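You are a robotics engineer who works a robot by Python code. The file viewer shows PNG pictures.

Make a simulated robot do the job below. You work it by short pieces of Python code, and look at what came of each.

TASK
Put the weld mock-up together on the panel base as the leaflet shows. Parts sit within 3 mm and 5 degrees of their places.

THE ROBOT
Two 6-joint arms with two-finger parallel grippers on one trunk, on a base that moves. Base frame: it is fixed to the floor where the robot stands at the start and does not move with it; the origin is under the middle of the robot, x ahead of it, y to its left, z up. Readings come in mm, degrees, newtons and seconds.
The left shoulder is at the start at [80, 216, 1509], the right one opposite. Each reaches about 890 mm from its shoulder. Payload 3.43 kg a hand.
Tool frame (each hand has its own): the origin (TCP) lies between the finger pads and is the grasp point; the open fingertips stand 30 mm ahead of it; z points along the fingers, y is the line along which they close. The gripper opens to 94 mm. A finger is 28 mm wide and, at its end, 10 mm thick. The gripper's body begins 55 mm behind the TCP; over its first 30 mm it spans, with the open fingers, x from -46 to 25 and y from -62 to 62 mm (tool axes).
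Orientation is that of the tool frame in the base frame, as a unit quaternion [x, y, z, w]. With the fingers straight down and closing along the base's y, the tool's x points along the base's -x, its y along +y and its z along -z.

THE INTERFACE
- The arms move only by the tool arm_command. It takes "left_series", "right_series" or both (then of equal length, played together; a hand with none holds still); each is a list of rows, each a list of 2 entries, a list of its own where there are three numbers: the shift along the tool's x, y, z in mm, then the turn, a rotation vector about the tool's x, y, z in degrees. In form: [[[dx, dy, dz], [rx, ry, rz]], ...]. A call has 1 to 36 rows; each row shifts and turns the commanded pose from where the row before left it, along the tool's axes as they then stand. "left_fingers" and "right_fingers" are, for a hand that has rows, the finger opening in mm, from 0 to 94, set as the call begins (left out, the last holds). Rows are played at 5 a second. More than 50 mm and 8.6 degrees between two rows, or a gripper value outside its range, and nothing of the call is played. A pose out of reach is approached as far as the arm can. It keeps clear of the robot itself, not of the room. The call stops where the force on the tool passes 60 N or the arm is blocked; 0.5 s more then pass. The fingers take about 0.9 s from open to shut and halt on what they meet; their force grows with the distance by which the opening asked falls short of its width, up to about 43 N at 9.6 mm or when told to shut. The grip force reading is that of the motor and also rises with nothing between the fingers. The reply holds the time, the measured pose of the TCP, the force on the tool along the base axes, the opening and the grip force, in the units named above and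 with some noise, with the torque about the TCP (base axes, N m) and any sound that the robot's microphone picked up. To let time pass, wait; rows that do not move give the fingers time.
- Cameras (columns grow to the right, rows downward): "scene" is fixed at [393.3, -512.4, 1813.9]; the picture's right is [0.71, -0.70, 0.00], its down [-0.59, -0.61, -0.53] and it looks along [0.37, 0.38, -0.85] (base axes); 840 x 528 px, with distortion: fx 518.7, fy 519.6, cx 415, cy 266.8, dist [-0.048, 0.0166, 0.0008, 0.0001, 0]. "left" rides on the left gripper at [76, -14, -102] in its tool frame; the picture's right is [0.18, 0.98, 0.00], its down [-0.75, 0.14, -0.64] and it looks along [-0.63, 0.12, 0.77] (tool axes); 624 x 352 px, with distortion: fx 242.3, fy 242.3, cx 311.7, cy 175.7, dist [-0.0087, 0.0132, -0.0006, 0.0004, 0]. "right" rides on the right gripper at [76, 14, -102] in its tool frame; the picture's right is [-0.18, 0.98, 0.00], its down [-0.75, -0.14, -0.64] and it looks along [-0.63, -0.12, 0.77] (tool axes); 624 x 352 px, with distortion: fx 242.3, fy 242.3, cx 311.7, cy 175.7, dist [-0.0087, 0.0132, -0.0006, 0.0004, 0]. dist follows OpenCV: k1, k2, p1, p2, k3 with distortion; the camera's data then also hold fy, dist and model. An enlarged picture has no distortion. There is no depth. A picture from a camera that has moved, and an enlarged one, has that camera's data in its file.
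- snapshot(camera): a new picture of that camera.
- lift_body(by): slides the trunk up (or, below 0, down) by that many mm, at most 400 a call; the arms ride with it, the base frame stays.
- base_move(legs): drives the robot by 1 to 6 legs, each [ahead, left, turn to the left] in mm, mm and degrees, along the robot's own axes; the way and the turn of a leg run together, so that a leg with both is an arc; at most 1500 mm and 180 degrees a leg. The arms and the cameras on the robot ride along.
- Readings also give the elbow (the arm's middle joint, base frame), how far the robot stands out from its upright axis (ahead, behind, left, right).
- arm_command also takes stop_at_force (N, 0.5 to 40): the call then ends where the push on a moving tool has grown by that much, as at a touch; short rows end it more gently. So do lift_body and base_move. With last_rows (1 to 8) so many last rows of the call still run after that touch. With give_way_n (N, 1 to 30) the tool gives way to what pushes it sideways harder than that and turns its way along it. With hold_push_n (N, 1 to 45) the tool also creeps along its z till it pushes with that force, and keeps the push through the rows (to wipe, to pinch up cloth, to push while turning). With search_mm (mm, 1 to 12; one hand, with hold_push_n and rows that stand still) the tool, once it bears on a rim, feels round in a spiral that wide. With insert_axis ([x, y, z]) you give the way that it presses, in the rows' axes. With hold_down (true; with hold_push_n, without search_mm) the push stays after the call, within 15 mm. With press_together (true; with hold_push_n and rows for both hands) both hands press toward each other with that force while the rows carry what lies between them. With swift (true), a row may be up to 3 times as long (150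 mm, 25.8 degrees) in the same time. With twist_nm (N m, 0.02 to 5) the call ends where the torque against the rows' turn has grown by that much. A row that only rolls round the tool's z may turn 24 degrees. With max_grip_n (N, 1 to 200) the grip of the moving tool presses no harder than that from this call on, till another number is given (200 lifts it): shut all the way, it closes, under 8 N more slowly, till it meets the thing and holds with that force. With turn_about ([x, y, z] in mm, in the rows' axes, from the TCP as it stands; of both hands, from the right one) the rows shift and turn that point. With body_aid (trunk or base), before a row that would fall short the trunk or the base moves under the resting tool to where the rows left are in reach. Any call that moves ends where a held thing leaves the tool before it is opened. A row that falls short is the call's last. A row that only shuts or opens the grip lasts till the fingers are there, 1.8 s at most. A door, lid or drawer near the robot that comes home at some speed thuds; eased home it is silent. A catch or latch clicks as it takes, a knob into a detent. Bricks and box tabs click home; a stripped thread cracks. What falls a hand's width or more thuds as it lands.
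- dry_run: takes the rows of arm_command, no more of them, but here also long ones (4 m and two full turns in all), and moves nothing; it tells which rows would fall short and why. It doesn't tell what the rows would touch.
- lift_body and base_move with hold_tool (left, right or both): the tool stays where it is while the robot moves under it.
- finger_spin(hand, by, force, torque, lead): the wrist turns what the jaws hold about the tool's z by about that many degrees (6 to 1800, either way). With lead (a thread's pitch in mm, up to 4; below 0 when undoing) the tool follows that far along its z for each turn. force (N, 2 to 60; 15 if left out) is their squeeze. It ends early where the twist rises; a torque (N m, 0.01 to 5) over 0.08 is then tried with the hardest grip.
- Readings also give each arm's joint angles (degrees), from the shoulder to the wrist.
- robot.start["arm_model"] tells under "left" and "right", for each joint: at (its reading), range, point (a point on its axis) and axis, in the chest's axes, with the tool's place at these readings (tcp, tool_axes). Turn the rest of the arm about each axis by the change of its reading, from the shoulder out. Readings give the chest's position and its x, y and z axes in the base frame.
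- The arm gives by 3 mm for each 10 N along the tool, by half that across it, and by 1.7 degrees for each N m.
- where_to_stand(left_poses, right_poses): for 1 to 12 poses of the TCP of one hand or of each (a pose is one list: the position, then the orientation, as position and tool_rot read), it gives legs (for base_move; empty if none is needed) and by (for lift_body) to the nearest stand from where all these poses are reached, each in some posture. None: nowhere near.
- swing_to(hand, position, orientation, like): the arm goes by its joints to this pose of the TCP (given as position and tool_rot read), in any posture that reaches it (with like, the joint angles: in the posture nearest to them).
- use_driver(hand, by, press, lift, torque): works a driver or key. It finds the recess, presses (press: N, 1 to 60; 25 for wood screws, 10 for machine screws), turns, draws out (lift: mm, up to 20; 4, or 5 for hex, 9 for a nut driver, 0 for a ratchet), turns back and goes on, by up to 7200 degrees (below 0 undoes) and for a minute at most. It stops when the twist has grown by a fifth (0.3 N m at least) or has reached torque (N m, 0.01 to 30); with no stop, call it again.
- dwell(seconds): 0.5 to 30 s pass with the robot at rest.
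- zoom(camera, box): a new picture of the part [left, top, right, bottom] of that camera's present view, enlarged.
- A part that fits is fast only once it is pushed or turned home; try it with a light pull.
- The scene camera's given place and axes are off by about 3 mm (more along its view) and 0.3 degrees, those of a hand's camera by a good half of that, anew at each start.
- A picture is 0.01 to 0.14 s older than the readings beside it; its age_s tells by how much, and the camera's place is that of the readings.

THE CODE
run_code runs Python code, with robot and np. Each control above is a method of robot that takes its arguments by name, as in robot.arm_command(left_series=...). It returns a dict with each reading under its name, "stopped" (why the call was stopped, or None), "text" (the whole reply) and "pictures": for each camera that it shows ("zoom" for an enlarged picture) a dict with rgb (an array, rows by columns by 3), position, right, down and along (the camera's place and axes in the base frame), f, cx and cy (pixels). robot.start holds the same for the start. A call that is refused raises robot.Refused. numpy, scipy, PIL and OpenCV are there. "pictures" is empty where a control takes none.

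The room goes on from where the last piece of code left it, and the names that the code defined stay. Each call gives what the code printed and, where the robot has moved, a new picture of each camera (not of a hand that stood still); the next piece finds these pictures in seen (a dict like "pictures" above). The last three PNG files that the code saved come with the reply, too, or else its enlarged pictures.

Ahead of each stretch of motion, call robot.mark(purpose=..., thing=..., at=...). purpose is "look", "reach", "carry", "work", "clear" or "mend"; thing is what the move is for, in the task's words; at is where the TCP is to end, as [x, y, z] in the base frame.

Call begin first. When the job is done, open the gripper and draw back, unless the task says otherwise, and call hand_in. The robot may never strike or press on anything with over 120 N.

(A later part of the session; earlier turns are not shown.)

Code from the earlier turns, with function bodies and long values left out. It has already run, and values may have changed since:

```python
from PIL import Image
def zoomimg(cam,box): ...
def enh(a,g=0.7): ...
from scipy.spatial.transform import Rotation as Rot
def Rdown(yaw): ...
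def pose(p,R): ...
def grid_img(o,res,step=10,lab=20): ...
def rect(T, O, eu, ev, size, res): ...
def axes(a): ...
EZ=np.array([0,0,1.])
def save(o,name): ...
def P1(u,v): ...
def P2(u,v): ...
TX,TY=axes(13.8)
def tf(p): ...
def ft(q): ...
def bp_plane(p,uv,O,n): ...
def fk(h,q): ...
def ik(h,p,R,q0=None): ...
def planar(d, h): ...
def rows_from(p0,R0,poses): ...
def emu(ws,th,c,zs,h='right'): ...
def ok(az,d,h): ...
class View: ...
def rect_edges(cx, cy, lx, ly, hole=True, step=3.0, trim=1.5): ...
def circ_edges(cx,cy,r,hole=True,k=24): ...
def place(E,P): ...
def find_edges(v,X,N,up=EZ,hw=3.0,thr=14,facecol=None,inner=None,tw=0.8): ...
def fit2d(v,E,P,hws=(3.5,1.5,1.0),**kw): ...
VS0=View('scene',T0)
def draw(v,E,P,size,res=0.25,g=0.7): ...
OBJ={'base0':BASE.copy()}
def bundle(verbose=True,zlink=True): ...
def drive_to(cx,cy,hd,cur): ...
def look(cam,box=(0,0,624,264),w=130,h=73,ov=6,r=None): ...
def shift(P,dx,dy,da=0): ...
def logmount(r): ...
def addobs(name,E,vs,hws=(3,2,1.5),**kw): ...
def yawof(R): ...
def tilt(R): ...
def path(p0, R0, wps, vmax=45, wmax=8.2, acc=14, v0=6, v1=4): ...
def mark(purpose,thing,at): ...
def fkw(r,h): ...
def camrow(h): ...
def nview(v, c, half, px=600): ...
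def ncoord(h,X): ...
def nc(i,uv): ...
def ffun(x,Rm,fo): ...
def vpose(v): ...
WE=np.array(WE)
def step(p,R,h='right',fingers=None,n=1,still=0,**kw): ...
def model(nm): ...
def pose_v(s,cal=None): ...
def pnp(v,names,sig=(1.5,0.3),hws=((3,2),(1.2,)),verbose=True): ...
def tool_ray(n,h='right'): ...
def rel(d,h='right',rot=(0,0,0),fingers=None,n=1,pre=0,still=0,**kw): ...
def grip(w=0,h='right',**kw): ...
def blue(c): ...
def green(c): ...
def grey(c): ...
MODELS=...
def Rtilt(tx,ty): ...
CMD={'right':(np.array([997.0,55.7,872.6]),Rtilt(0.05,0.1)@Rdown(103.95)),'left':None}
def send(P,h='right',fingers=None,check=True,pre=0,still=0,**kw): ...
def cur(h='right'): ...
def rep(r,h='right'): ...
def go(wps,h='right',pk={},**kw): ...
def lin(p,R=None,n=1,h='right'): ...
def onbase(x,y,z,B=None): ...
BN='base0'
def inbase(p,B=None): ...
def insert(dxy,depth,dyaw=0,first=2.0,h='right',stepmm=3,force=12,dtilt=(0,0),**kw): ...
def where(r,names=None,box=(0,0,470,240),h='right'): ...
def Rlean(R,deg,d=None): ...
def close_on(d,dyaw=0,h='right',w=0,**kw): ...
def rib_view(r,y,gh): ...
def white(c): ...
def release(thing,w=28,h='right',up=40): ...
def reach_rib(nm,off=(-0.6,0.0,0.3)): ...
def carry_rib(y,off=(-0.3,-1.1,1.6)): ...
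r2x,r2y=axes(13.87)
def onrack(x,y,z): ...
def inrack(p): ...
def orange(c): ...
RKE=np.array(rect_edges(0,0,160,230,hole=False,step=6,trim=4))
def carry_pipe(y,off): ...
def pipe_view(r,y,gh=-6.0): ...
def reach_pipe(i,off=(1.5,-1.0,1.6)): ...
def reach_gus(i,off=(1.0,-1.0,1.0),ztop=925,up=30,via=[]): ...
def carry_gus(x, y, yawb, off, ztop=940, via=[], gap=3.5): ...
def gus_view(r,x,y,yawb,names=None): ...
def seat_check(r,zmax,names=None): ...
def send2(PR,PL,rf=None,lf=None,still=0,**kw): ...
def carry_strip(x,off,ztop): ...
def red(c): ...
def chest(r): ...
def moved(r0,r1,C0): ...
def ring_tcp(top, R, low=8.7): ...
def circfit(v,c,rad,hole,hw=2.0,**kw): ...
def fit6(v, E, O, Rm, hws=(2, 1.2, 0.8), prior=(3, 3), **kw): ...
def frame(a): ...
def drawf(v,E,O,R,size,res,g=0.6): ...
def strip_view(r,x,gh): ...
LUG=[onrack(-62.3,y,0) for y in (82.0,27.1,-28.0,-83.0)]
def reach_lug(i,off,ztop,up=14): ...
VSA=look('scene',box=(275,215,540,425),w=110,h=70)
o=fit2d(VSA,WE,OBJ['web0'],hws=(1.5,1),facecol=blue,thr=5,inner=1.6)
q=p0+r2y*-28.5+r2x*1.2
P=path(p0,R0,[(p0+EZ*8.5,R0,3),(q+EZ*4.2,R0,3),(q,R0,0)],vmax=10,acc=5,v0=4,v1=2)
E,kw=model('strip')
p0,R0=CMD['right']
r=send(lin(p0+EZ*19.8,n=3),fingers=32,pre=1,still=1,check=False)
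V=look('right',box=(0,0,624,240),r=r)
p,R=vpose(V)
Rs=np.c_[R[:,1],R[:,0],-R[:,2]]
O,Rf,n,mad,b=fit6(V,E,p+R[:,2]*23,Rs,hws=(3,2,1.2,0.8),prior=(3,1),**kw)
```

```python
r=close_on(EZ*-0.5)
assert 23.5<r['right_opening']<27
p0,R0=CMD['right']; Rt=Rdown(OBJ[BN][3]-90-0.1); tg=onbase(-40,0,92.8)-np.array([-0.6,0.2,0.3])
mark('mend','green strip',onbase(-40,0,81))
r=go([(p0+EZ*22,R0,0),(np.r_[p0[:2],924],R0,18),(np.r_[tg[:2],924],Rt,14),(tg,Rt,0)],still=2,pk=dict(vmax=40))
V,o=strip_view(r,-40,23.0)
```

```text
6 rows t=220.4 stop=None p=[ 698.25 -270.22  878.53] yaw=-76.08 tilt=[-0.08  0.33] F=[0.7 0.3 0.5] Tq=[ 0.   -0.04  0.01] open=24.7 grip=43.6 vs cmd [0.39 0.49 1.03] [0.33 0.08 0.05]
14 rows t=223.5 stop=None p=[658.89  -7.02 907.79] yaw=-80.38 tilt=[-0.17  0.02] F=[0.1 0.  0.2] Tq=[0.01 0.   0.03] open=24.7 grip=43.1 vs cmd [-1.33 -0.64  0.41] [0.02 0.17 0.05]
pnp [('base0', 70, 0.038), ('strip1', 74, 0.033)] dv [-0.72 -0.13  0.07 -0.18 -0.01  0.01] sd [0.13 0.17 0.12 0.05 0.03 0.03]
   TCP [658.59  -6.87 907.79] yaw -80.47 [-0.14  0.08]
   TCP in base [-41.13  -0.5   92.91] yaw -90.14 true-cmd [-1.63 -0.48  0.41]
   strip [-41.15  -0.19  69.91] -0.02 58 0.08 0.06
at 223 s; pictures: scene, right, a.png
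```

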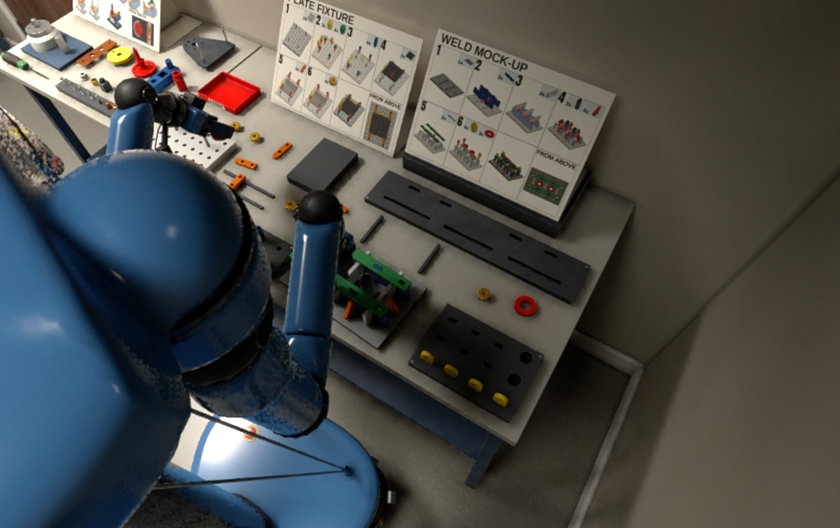

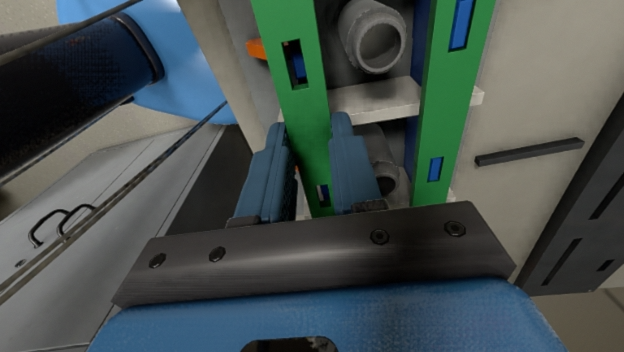

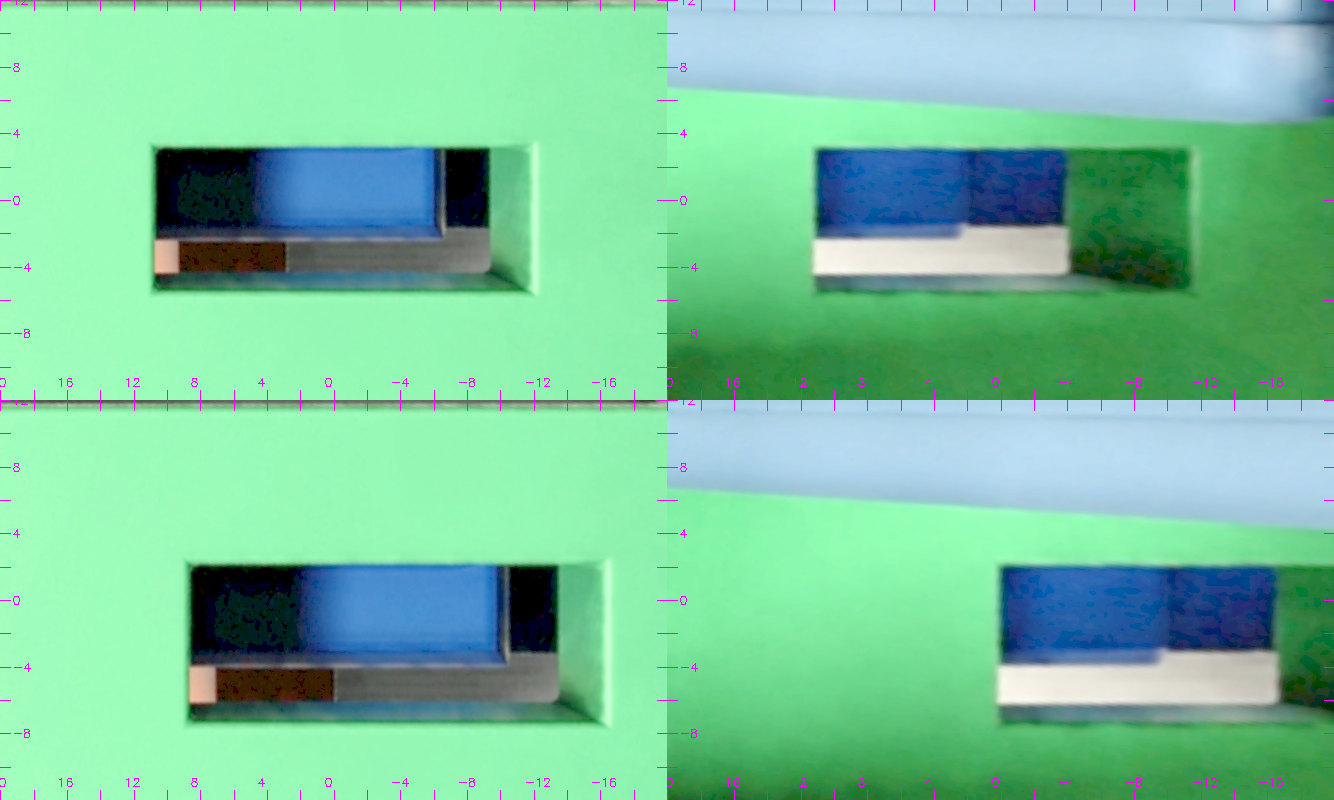

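```python
r=insert((1.15,-0.15),12.2+0.8,first=0.8,stepmm=2.6,force=8)
V,o=strip_view(r,-40,23.0)
```

```text
8 rows t=225.2 stop=None p=[659.98  -7.12 896.17] yaw=-80.35 tilt=[-0.12  0.15] F=[-0.7  0.   2.2] Tq=[0.27 0.02 0.01] open=24.7 grip=43.2 vs cmd [-1.39 -0.78  1.79] [0.15 0.12 0.08]
pnp [('base0', 35, 0.101), ('strip1', 56, 0.035)] dv [ 1.31  2.94  2.15 -0.17 -0.01 -0.04] sd [0.21 0.27 0.17 0.06 0.06 0.04]
   TCP [660.53 -11.3  896.63] yaw -80.46 [-0.11  0.24]
   TCP in base [-39.95  -5.2   81.76] yaw -90.13 true-cmd [-0.84 -4.96  2.26]
   strip [-39.95  -5.23  58.76] -0.0 62 0.12 0.06
at 225 s; pictures: scene, right, a.png
```

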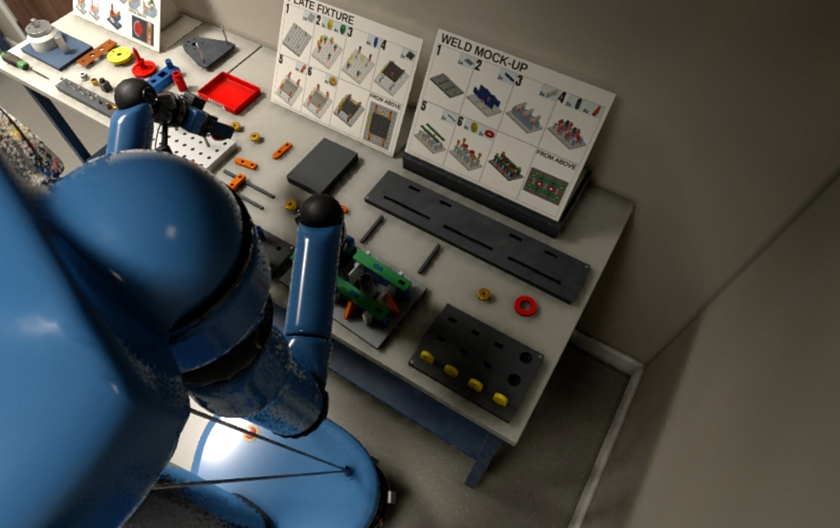

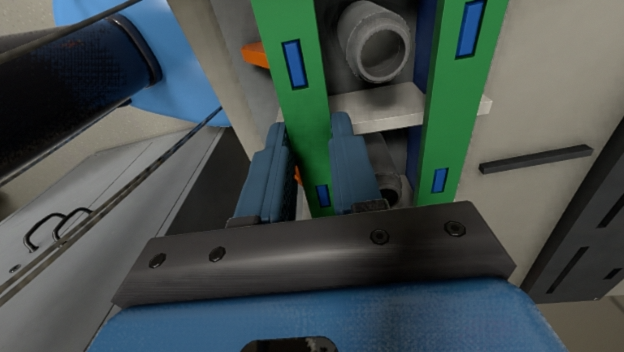

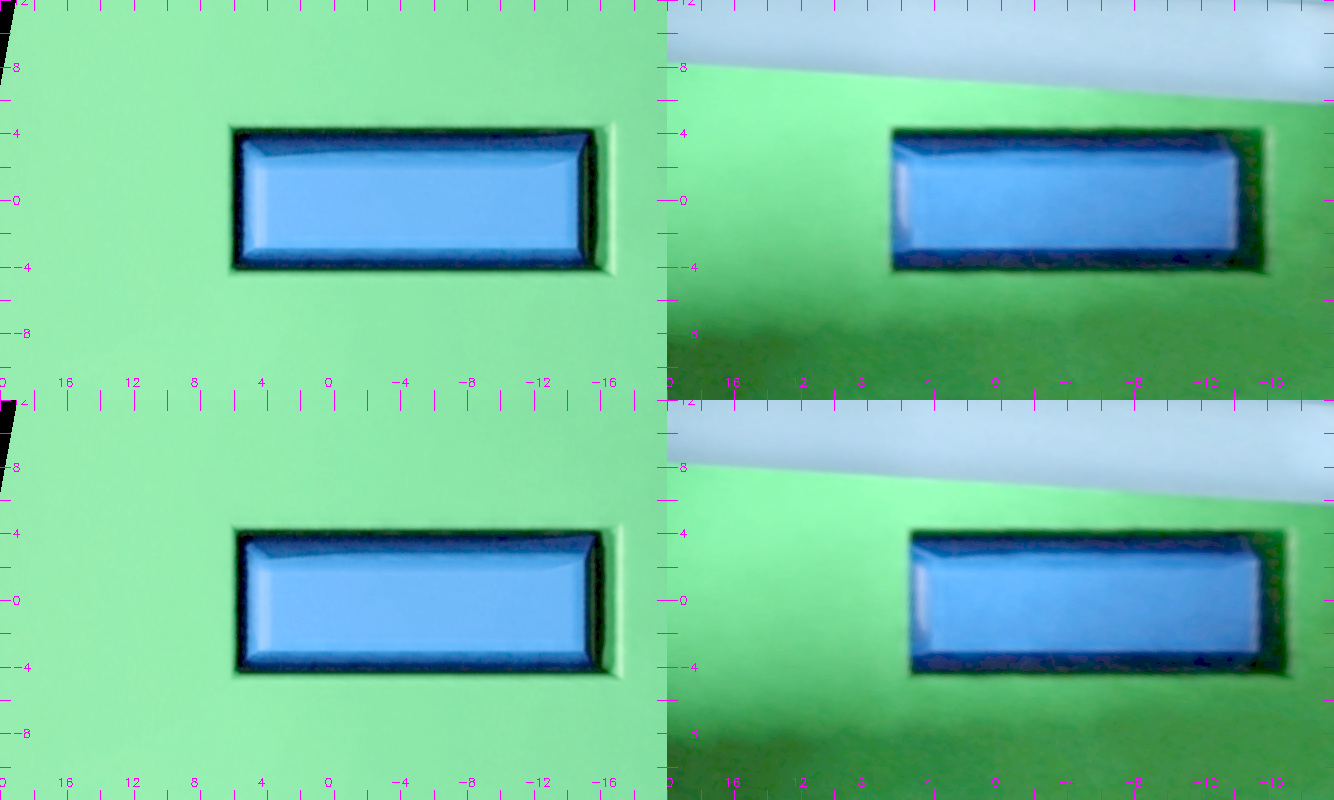

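```python
RSE=[]
for x in (42.7,-7.4):
    for y in (82.2,27.2,-27.8): RSE+=rect_edges(x+7.35,y+3.02,9.6,18,step=3)
MODELS['rack']=(np.vstack([RKE,np.array(RSE)]),dict(thr=6,inner=2.5))
r=release('green strip',w=36)
GH=38.3
def reach_lug(i,off,ztop,up=14,w=None):
    p0,R0=CMD['right']; g=LUG[i]+[0,0,GH]-np.array(off); Rg=Rdown(13.87-90)
    mark('reach','yellow lug',g)
    r=go([(p0+[0,0,up],R0,0),(np.r_[p0[:2],ztop],R0,16),(np.r_[(p0[:2]*0.3+g[:2]*0.7),ztop],None,50),(np.r_[g[:2],899],Rg,16),(g,Rg,0)],still=1,fingers=w)
    V=look('right',box=(0,0,624,240),r=r); pnp(V,['rack2']); p,R=vpose(V)
    print('true-cmd',p-CMD['right'][0],'lug-TCP',tf(LUG[i]+EZ*GH-p),'yaw',round(13.87-90-yawof(R),2))
    a=grid_img(enh(V.rect(LUG[i],-r2y,r2x,(70,40),0.08),0.5),0.08,step=2,lab=4)
    save(a,'a.png'); return V
V=reach_lug(0,(-0.8,0.2,1.0),925)
```

```text
1 rows t=226.0 stop=None p=[660.49  -7.08 894.6 ] yaw=-80.46 tilt=[-0.18  0.19] F=[-0.1 -0.7 -0.3] Tq=[-0.01 -0.01 -0.04] open=35.9 grip=0.1 vs cmd [-0.88 -0.74  0.23] [ 0.19  0.18 -0.03]
12 rows t=228.7 stop=None p=[ 690.19 -243.3   853.99] yaw=-76.22 tilt=[-0.11  0.06] F=[1.  0.4 0.3] Tq=[-0.04  0.    0.01] open=36.0 grip=0.0 vs cmd [-0.47  0.23 -0.01] [ 0.06  0.11 -0.09]
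pnp [('rack2', 144, 0.016)] dv [-0.88 -0.33  0.83 -0.08  0.06  0.  ] sd [0.17 0.16 0.1  0.05 0.05 0.04]
   TCP [ 688.97 -243.89  853.41] yaw -76.29 [-0.1   0.05]
true-cmd [-1.69 -0.36 -0.59] lug-TCP [1.   0.34 1.59] yaw 0.16
at 229 s; pictures: scene, right, a.png
```

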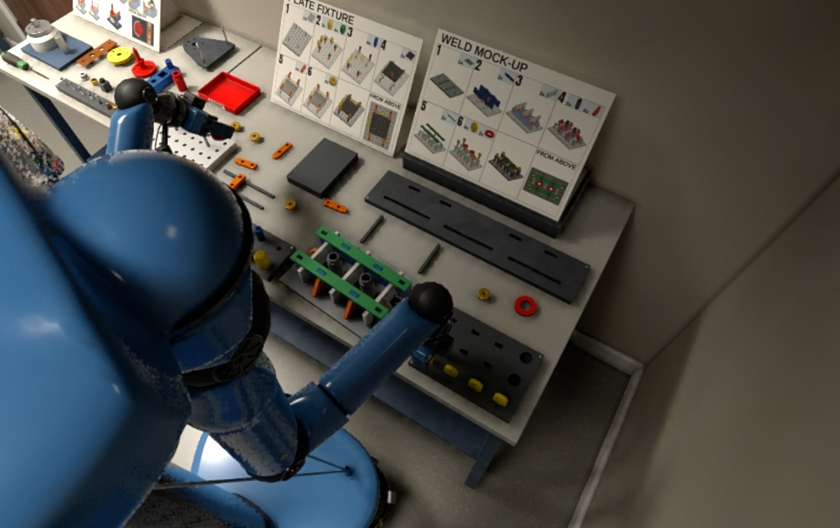

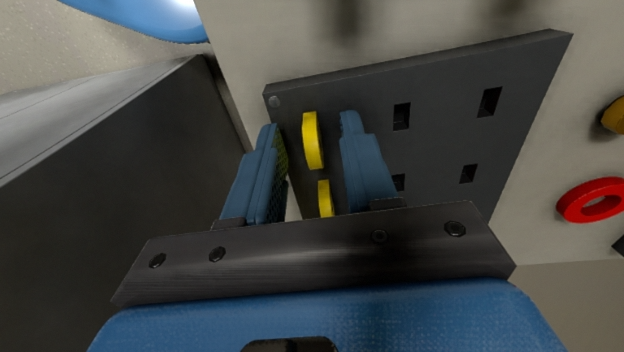

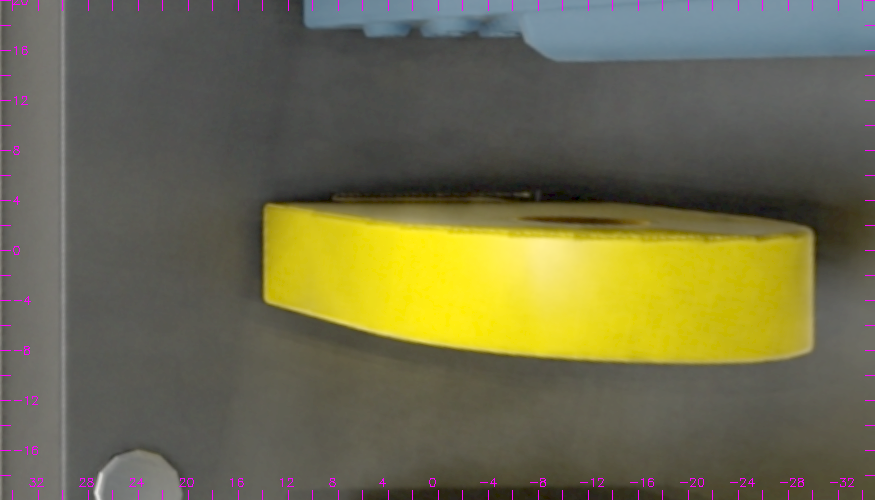

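```python
VSA=look('scene',box=(275,215,440,350),w=110,h=70); VSA.dv=VS0.dv
E,kw=model('strip')
for nm in ('strip1','strip2'):
    o=fit2d(VSA,E,OBJ[nm],hws=(2,1.2),**kw); print(nm,inbase(o['P'][:3]),round(o['P'][3]-OBJ[BN][3],2),o['n'],round(o['mad'],3)); OBJ[nm]=o['P'].copy()
r=close_on(TX*0.8+TY*0.2+EZ*0.8)
assert r['right_opening']<8.5
GH=37.5
def carry_lug(nm,y,off,ztop=940):
    p0,R0=CMD['right']; S=OBJ[nm]; Rt=Rdown(S[3]-90); T=onbase(0,y,0,S); tg=T+EZ*(GH+8+3.5)-np.array(off)
    mark('carry','yellow lug',T+EZ*GH)
    r=go([(p0+[0,0,14],R0,0),(np.r_[p0[:2],ztop],R0,30),(np.r_[tg[:2],ztop],Rt,14),(tg,Rt,0)],still=2)
    return lug_view(r,nm,y)
def lug_view(r,nm,y):
    S=OBJ[nm]; T=onbase(0,y,0,S)
    V=look('right',box=(0,0,624,240),r=r); pnp(V,[BN,'strip1','strip2'],sig=(1.0,0.2),hws=((2.2,1.5),(1.0,))); p,R=vpose(V)
    q=inbase(p+R[:,2]*GH,S)-[0,y,0]; print('   foot by TCP',q,'yaw',round(yawof(R)+90-S[3],2),'true-cmd',p-CMD['right'][0])
    sx,sy=axes(S[3]); ims=[]
    for z in (0,q[2]):
        ims.append(grid_img(enh(V.rect(T+EZ*z+sy*6,-sy,sx,(50,24),0.04),0.45),0.04,step=2,lab=4))
    save(np.vstack(ims),'a.png'); return V
V=carry_lug('strip1',108,(-1.3,0,0))
```

```text
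strip1 [39.97 -0.12 57.7 ] -0.07 144 0.028
strip2 [-39.85  -0.38  57.7 ] -0.0 144 0.02
6 rows t=230.0 stop=None p=[ 691.41 -243.57  854.7 ] yaw=-76.25 tilt=[-0.14  0.  ] F=[ 0.6  0.2 -0.5] Tq=[-0.01 -0.02 -0.01] open=6.9 grip=43.2 vs cmd [ 0.03 -0.42 -0.1 ] [ 0.    0.14 -0.12]
16 rows t=233.3 stop=None p=[719.19 115.33 921.41] yaw=-80.59 tilt=[-0.02  0.04] F=[-1.1  0.4 -0.8] Tq=[ 0.02  0.   -0.01] open=6.9 grip=42.9 vs cmd [-2.56  1.72 -0.17] [ 0.04  0.02 -0.2 ]
pnp [('base0', 76, 0.029), ('strip1', 14, 0.539), ('strip2', 67, 0.052)] dv [ 0.62  0.15  0.19 -0.01  0.   -0.03] sd [0.18 0.15 0.12 0.04 0.04 0.03]
   TCP [719.99 114.73 921.55] yaw -80.62 [0.06 0.02]
   foot by TCP [-0.22  1.19 11.47] yaw -0.22 true-cmd [-1.75  1.12 -0.03]
at 233 s; pictures: scene, right, a.png
```

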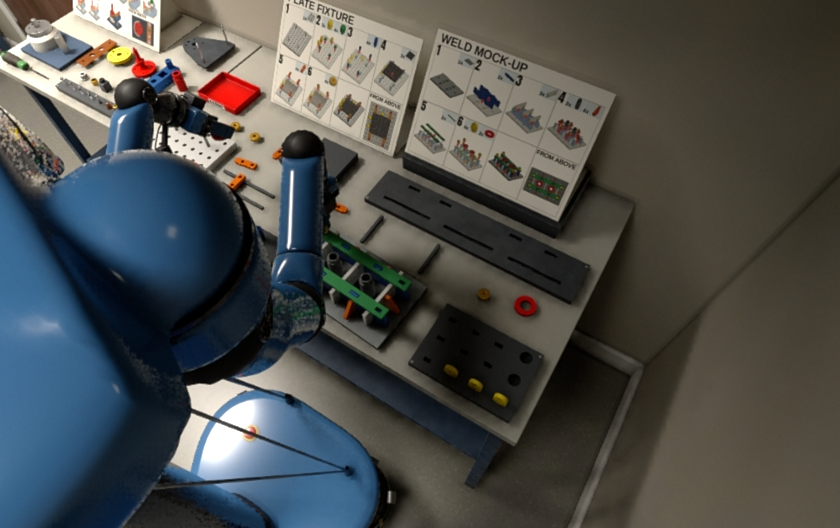

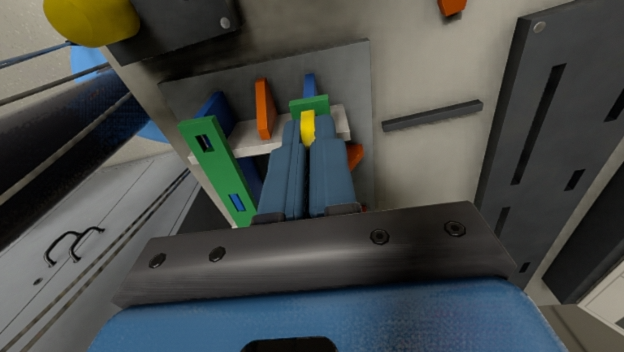

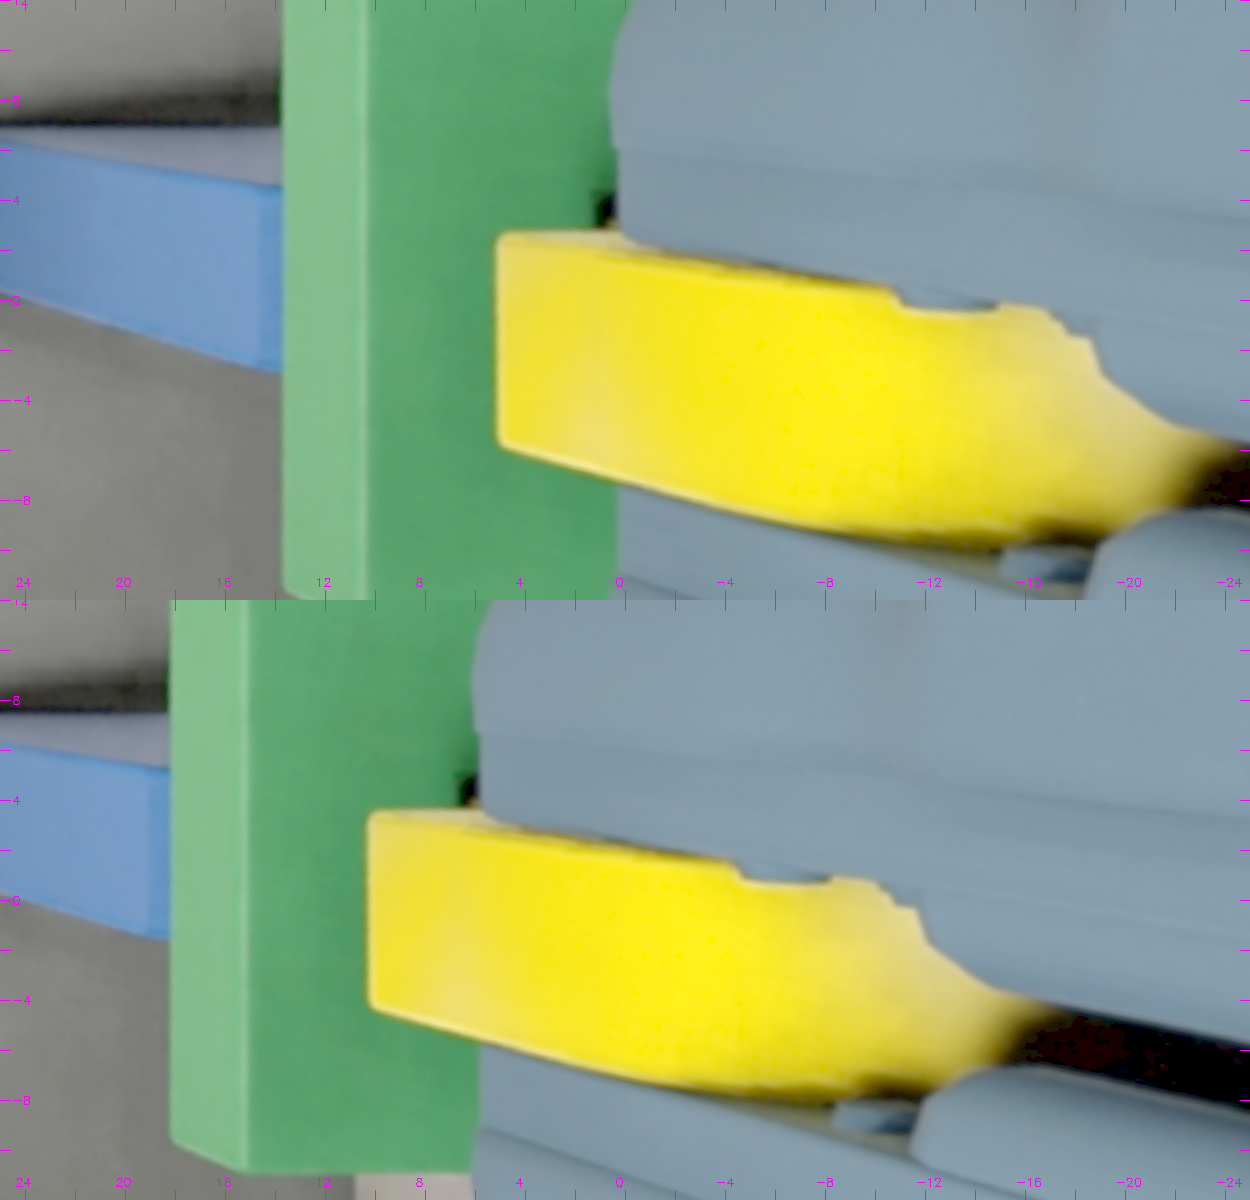

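```python
r=insert((0.35,-2.05),11.5+0.8,dyaw=0.15,first=0.8,stepmm=2.6,force=8)
V=lug_view(r,'strip1',108)
```

```text
8 rows t=235.1 stop=None p=[721.43 111.06 910.81] yaw=-80.60 tilt=[-0.05  0.11] F=[0.5 1.6 2.1] Tq=[ 0.05 -0.03  0.01] open=6.9 grip=43.2 vs cmd [-1.01 -0.59  1.54] [ 0.11  0.05 -0.35]
pnp [('base0', 75, 0.032), ('strip1', 13, 0.473), ('strip2', 66, 0.033)] dv [-1.05 -0.57 -1.21 -0.02 -0.09 -0.08] sd [0.19 0.2  0.13 0.06 0.04 0.03]
   TCP [721.13 111.97 911.07] yaw -80.61 [0.11 0.17]
   foot by TCP [ 0.49 -1.63  0.99] yaw -0.22 true-cmd [-1.3   0.32  1.79]
at 235 s; pictures: scene, right, a.png
```

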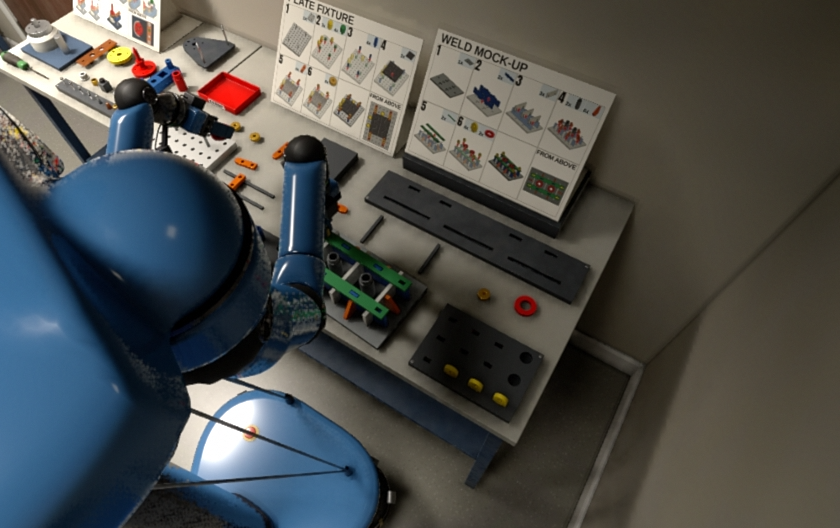

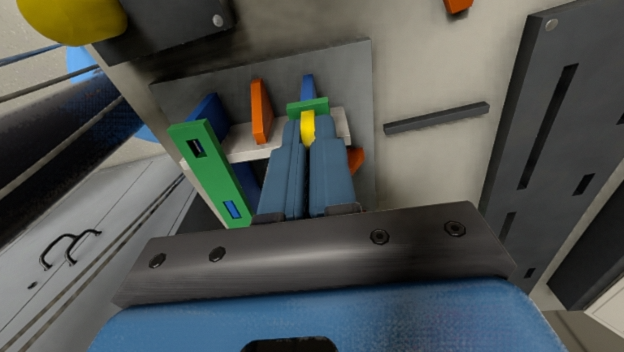

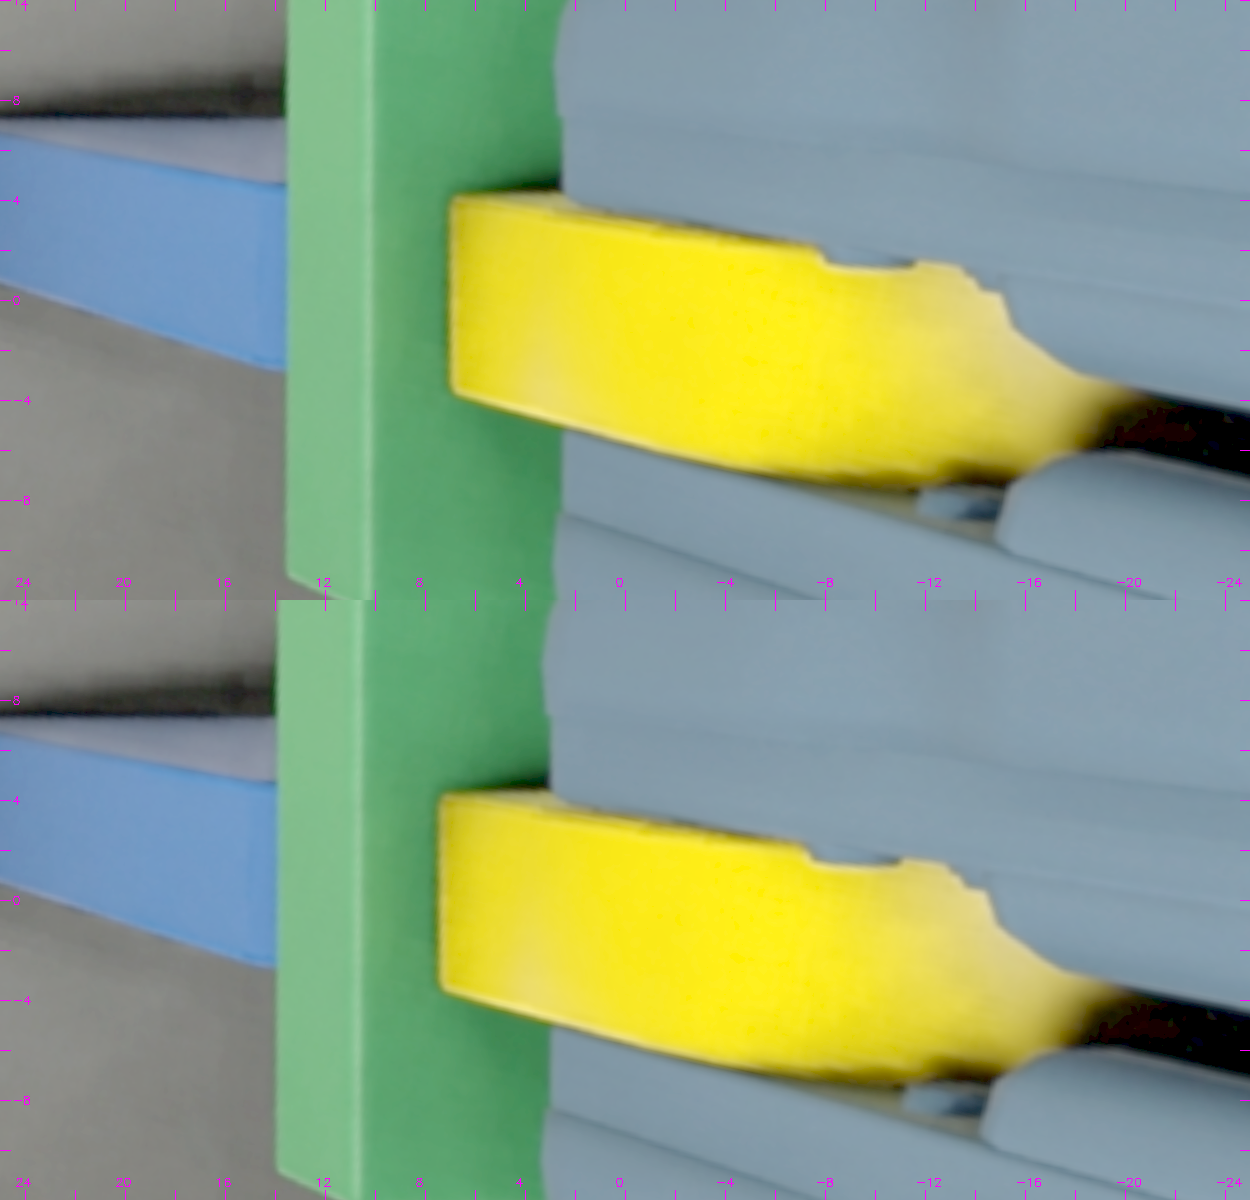

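```python
r=release('yellow lug',w=26)
GH=37.5
V=reach_lug(1,(-1.2,-0.3,0.0),941,up=24)
```

```text
1 rows t=236.3 stop=None p=[721.77 111.79 909.62] yaw=-80.22 tilt=[-0.04  0.15] F=[ 0.  -1.  -0.5] Tq=[-0.01  0.03 -0.01] open=25.9 grip=0.1 vs cmd [-0.67  0.14  0.35] [0.15 0.04 0.02]
16 rows t=239.6 stop=None p=[ 703.06 -297.37  855.07] yaw=-76.19 tilt=[-0.13  0.07] F=[-0.5  0.   1.1] Tq=[-0.01  0.   -0.02] open=25.9 grip=0.0 vs cmd [-1.16 -1.05  0.87] [ 0.07  0.13 -0.06]
pnp [('rack2', 139, 0.026)] dv [-2.16 -0.55  0.11 -0.13  0.01 -0.09] sd [0.14 0.17 0.12 0.05 0.04 0.04]
   TCP [ 701.81 -297.29  854.52] yaw -76.26 [-0.04  0.13]
true-cmd [-2.41 -0.97  0.32] lug-TCP [ 1.33  0.36 -0.32] yaw 0.13
at 240 s; pictures: scene, right, a.png
```

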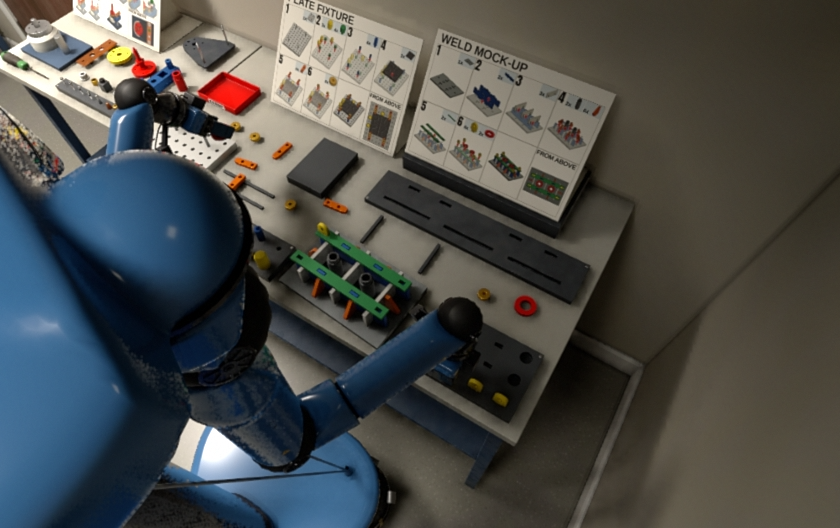

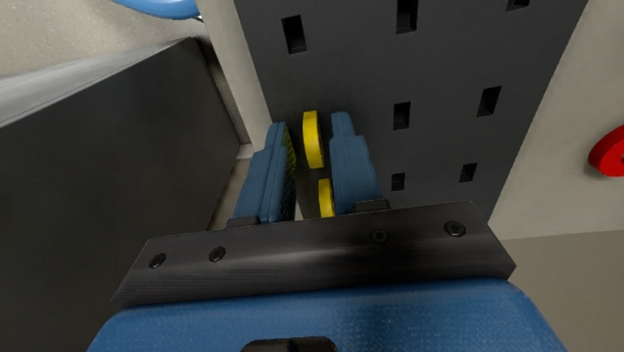

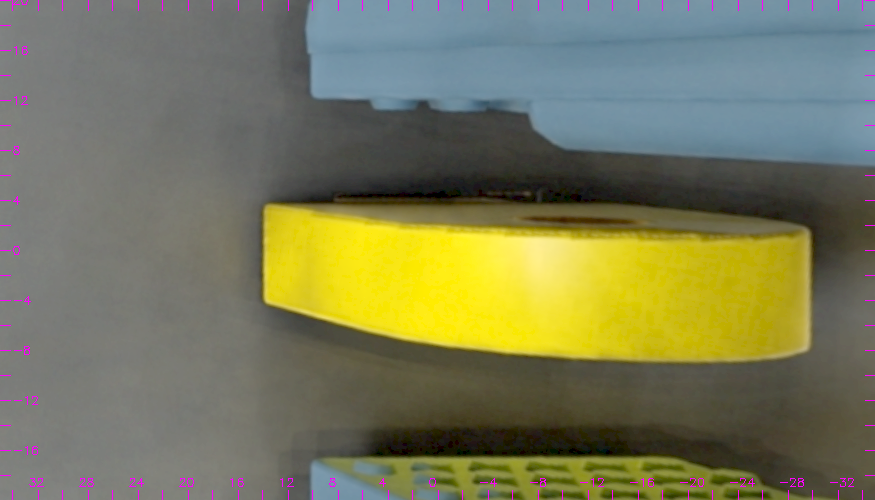

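```python
r=close_on(TX*1.1+TY*0.4)
assert r['right_opening']<8.5
GH=37.9
V=carry_lug('strip2',108,(-1.5,1.0,0.3))
```

```text
6 rows t=240.9 stop=None p=[ 703.17 -295.86  853.76] yaw=-76.15 tilt=[-0.18  0.1 ] F=[ 0.4 -0.2 -0.1] Tq=[-0.01  0.03  0.03] open=6.7 grip=42.9 vs cmd [-2.02 -0.18 -0.44] [ 0.1   0.18 -0.02]
17 rows t=244.4 stop=None p=[640.77  99.99 922.8 ] yaw=-80.35 tilt=[-0.02 -0.1 ] F=[-0.4  0.7  1. ] Tq=[ 0.    0.   -0.02] open=6.7 grip=42.9 vs cmd [-2.41  1.06  1.13] [-0.1   0.02 -0.02]
pnp [('base0', 88, 0.035), ('strip1', 49, 0.042), ('strip2', 18, 0.389)] dv [ 0.28  0.87  0.58 -0.11 -0.13 -0.21] sd [0.18 0.23 0.12 0.06 0.03 0.02]
   TCP [640.82  99.13 922.67] yaw -80.44 [ 0.2  -0.09]
   foot by TCP [-0.87 -0.73 12.19] yaw -0.1 true-cmd [-2.37  0.2   0.99]
at 244 s; pictures: scene, right, a.png
```

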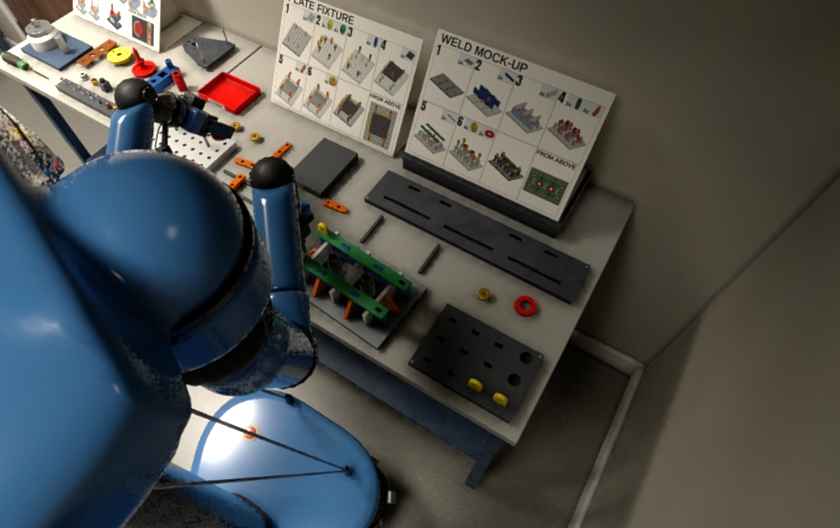

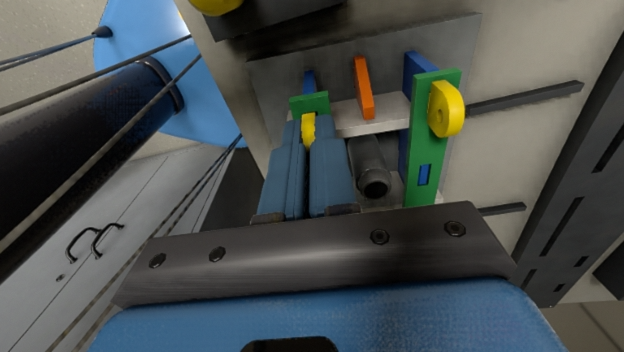

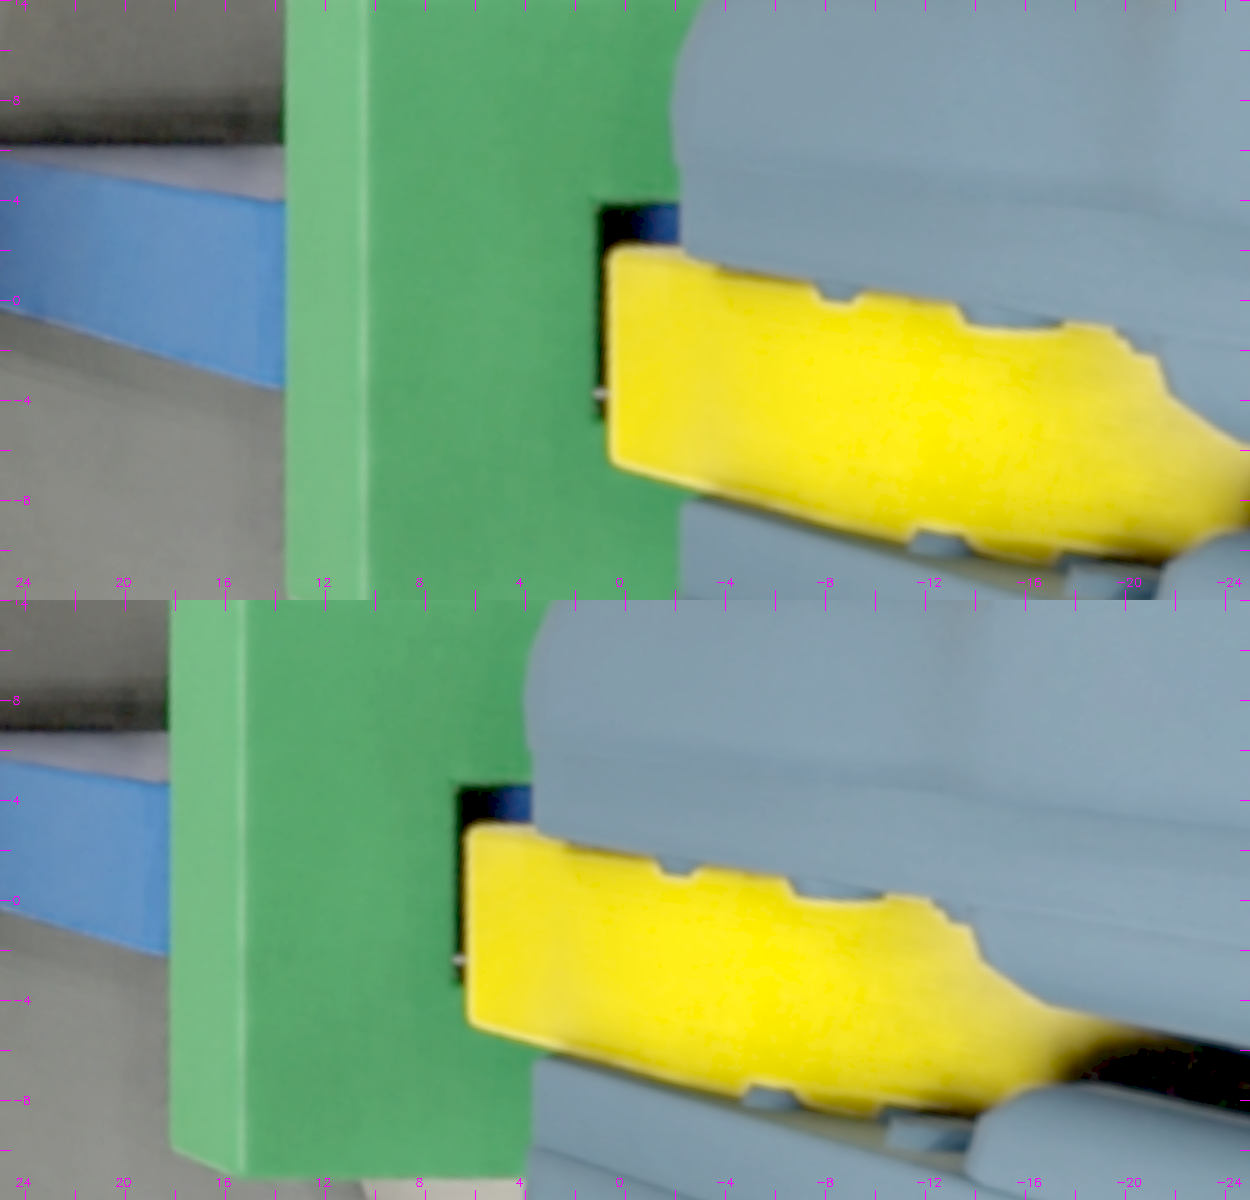

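```python
r=insert((0.55,1.25),12.2+0.6,dyaw=0.05,first=0.8,stepmm=2.6,force=8)
V=lug_view(r,'strip2',108); Image.open('a.png').resize((625,600)).save('b.png')
z=inbase(vpose(V)[0],OBJ['strip2'])[2]-GH
assert z<1.5 and not r['stopped']
r=release('yellow lug',w=26)
GH=37.5
V=reach_lug(2,(-1.9,-0.6,0.2),941,up=24)
```

```text
8 rows t=246.2 stop=None p=[642.91 101.53 910.48] yaw=-80.35 tilt=[ 0.   -0.05] F=[-0.7  0.7  0.7] Tq=[0.   0.01 0.02] open=6.7 grip=43.0 vs cmd [-0.61  1.28  1.6 ] [-0.05 -0.   -0.07]
pnp [('base0', 79, 0.026), ('strip1', 46, 0.048), ('strip2', 14, 0.369)] dv [-1.27  0.04  1.13 -0.04 -0.1  -0.16] sd [0.15 0.27 0.13 0.07 0.03 0.03]
   TCP [641.79 100.78 910.17] yaw -80.41 [ 0.18 -0.06]
   foot by TCP [ 0.35  0.77 -0.31] yaw -0.08 true-cmd [-1.73  0.53  1.29]
1 rows t=247.4 stop=None p=[642.7  101.12 910.08] yaw=-80.35 tilt=[-0.01 -0.05] F=[-1.2  0.2 -0.8] Tq=[-0.01 -0.01 -0.01] open=26.0 grip=0.0 vs cmd [-0.82  0.87  1.21] [-0.05  0.01 -0.07]
18 rows t=251.2 stop=None p=[ 718.01 -348.68  852.69] yaw=-76.23 tilt=[-0.18  0.12] F=[-0.2 -0.1  0.1] Tq=[-0.02  0.03  0.02] open=26.0 grip=0.1 vs cmd [-0.12  0.84 -1.31] [ 0.12  0.18 -0.1 ]
pnp [('rack2', 102, 0.032)] dv [-0.99  0.61  0.26 -0.01 -0.01 -0.07] sd [0.17 0.19 0.14 0.06 0.05 0.05]
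   TCP [ 717.11 -349.44  853.07] yaw -76.32 [-0.12  0.11]
true-cmd [-1.02  0.08 -0.93] lug-TCP [-1.02 -0.45  1.13] yaw 0.19
at 251 s; pictures: scene, right, b.png, a.png
```

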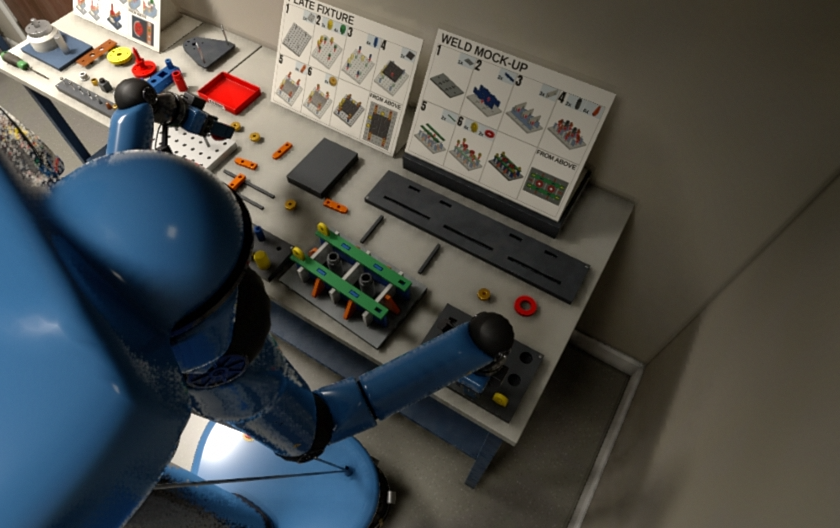

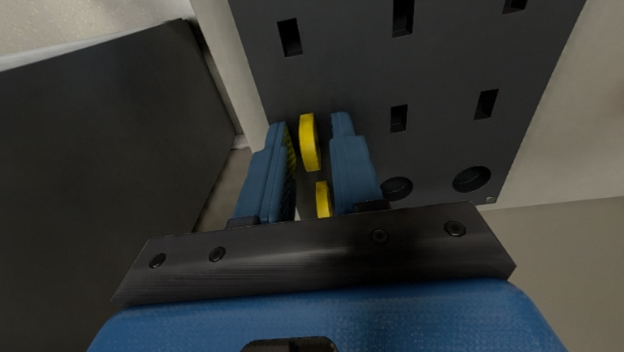

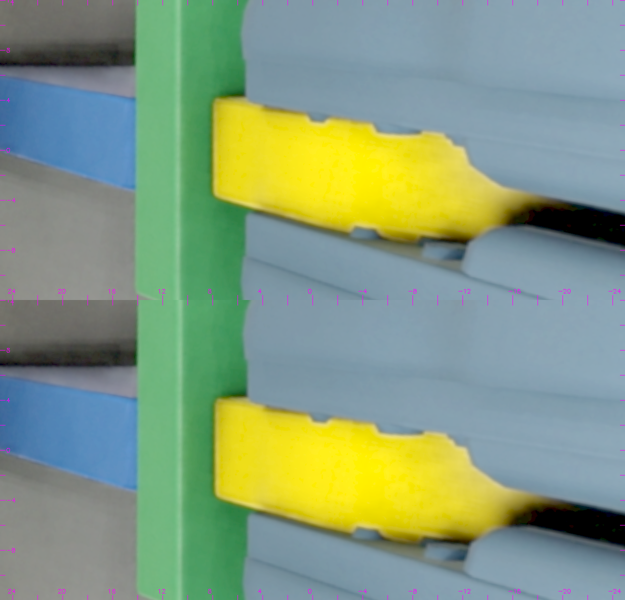

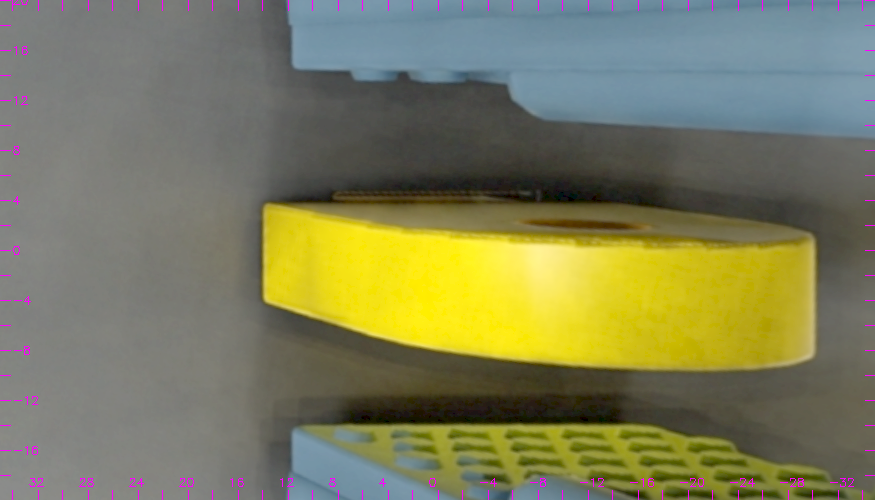

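```python
r=close_on(TX*-0.8+TY*-0.3+EZ*0.9)
assert r['right_opening']<8.5
GH=37.3
V=carry_lug('strip1',-108,(-1.5,0.5,0.3),ztop=936)
```

```text
6 rows t=252.4 stop=None p=[ 715.37 -350.    855.66] yaw=-76.26 tilt=[-0.15  0.11] F=[-0.1 -0.4  1.2] Tq=[-0.01  0.01  0.02] open=6.9 grip=42.8 vs cmd [-2.05  0.    0.76] [ 0.11  0.16 -0.13]
14 rows t=255.3 stop=None p=[758.22 -99.78 921.42] yaw=-80.38 tilt=[-0.24  0.35] F=[-0.2 -0.9 -0.1] Tq=[ 0.   -0.01 -0.01] open=6.9 grip=42.7 vs cmd [0.24 0.08 0.34] [0.35 0.24 0.01]
pnp [('base0', 41, 0.034), ('strip1', 29, 0.043), ('strip2', 63, 0.06)] dv [-1.3   0.66  0.8  -0.13 -0.14  0.  ] sd [0.18 0.22 0.17 0.07 0.06 0.04]
   TCP [ 757.32 -100.34  921.27] yaw -80.34 [-0.17  0.36]
   foot by TCP [ 0.6  -0.85 11.39] yaw 0.06 true-cmd [-0.66 -0.47  0.19]
at 255 s; pictures: scene, right, a.png
```

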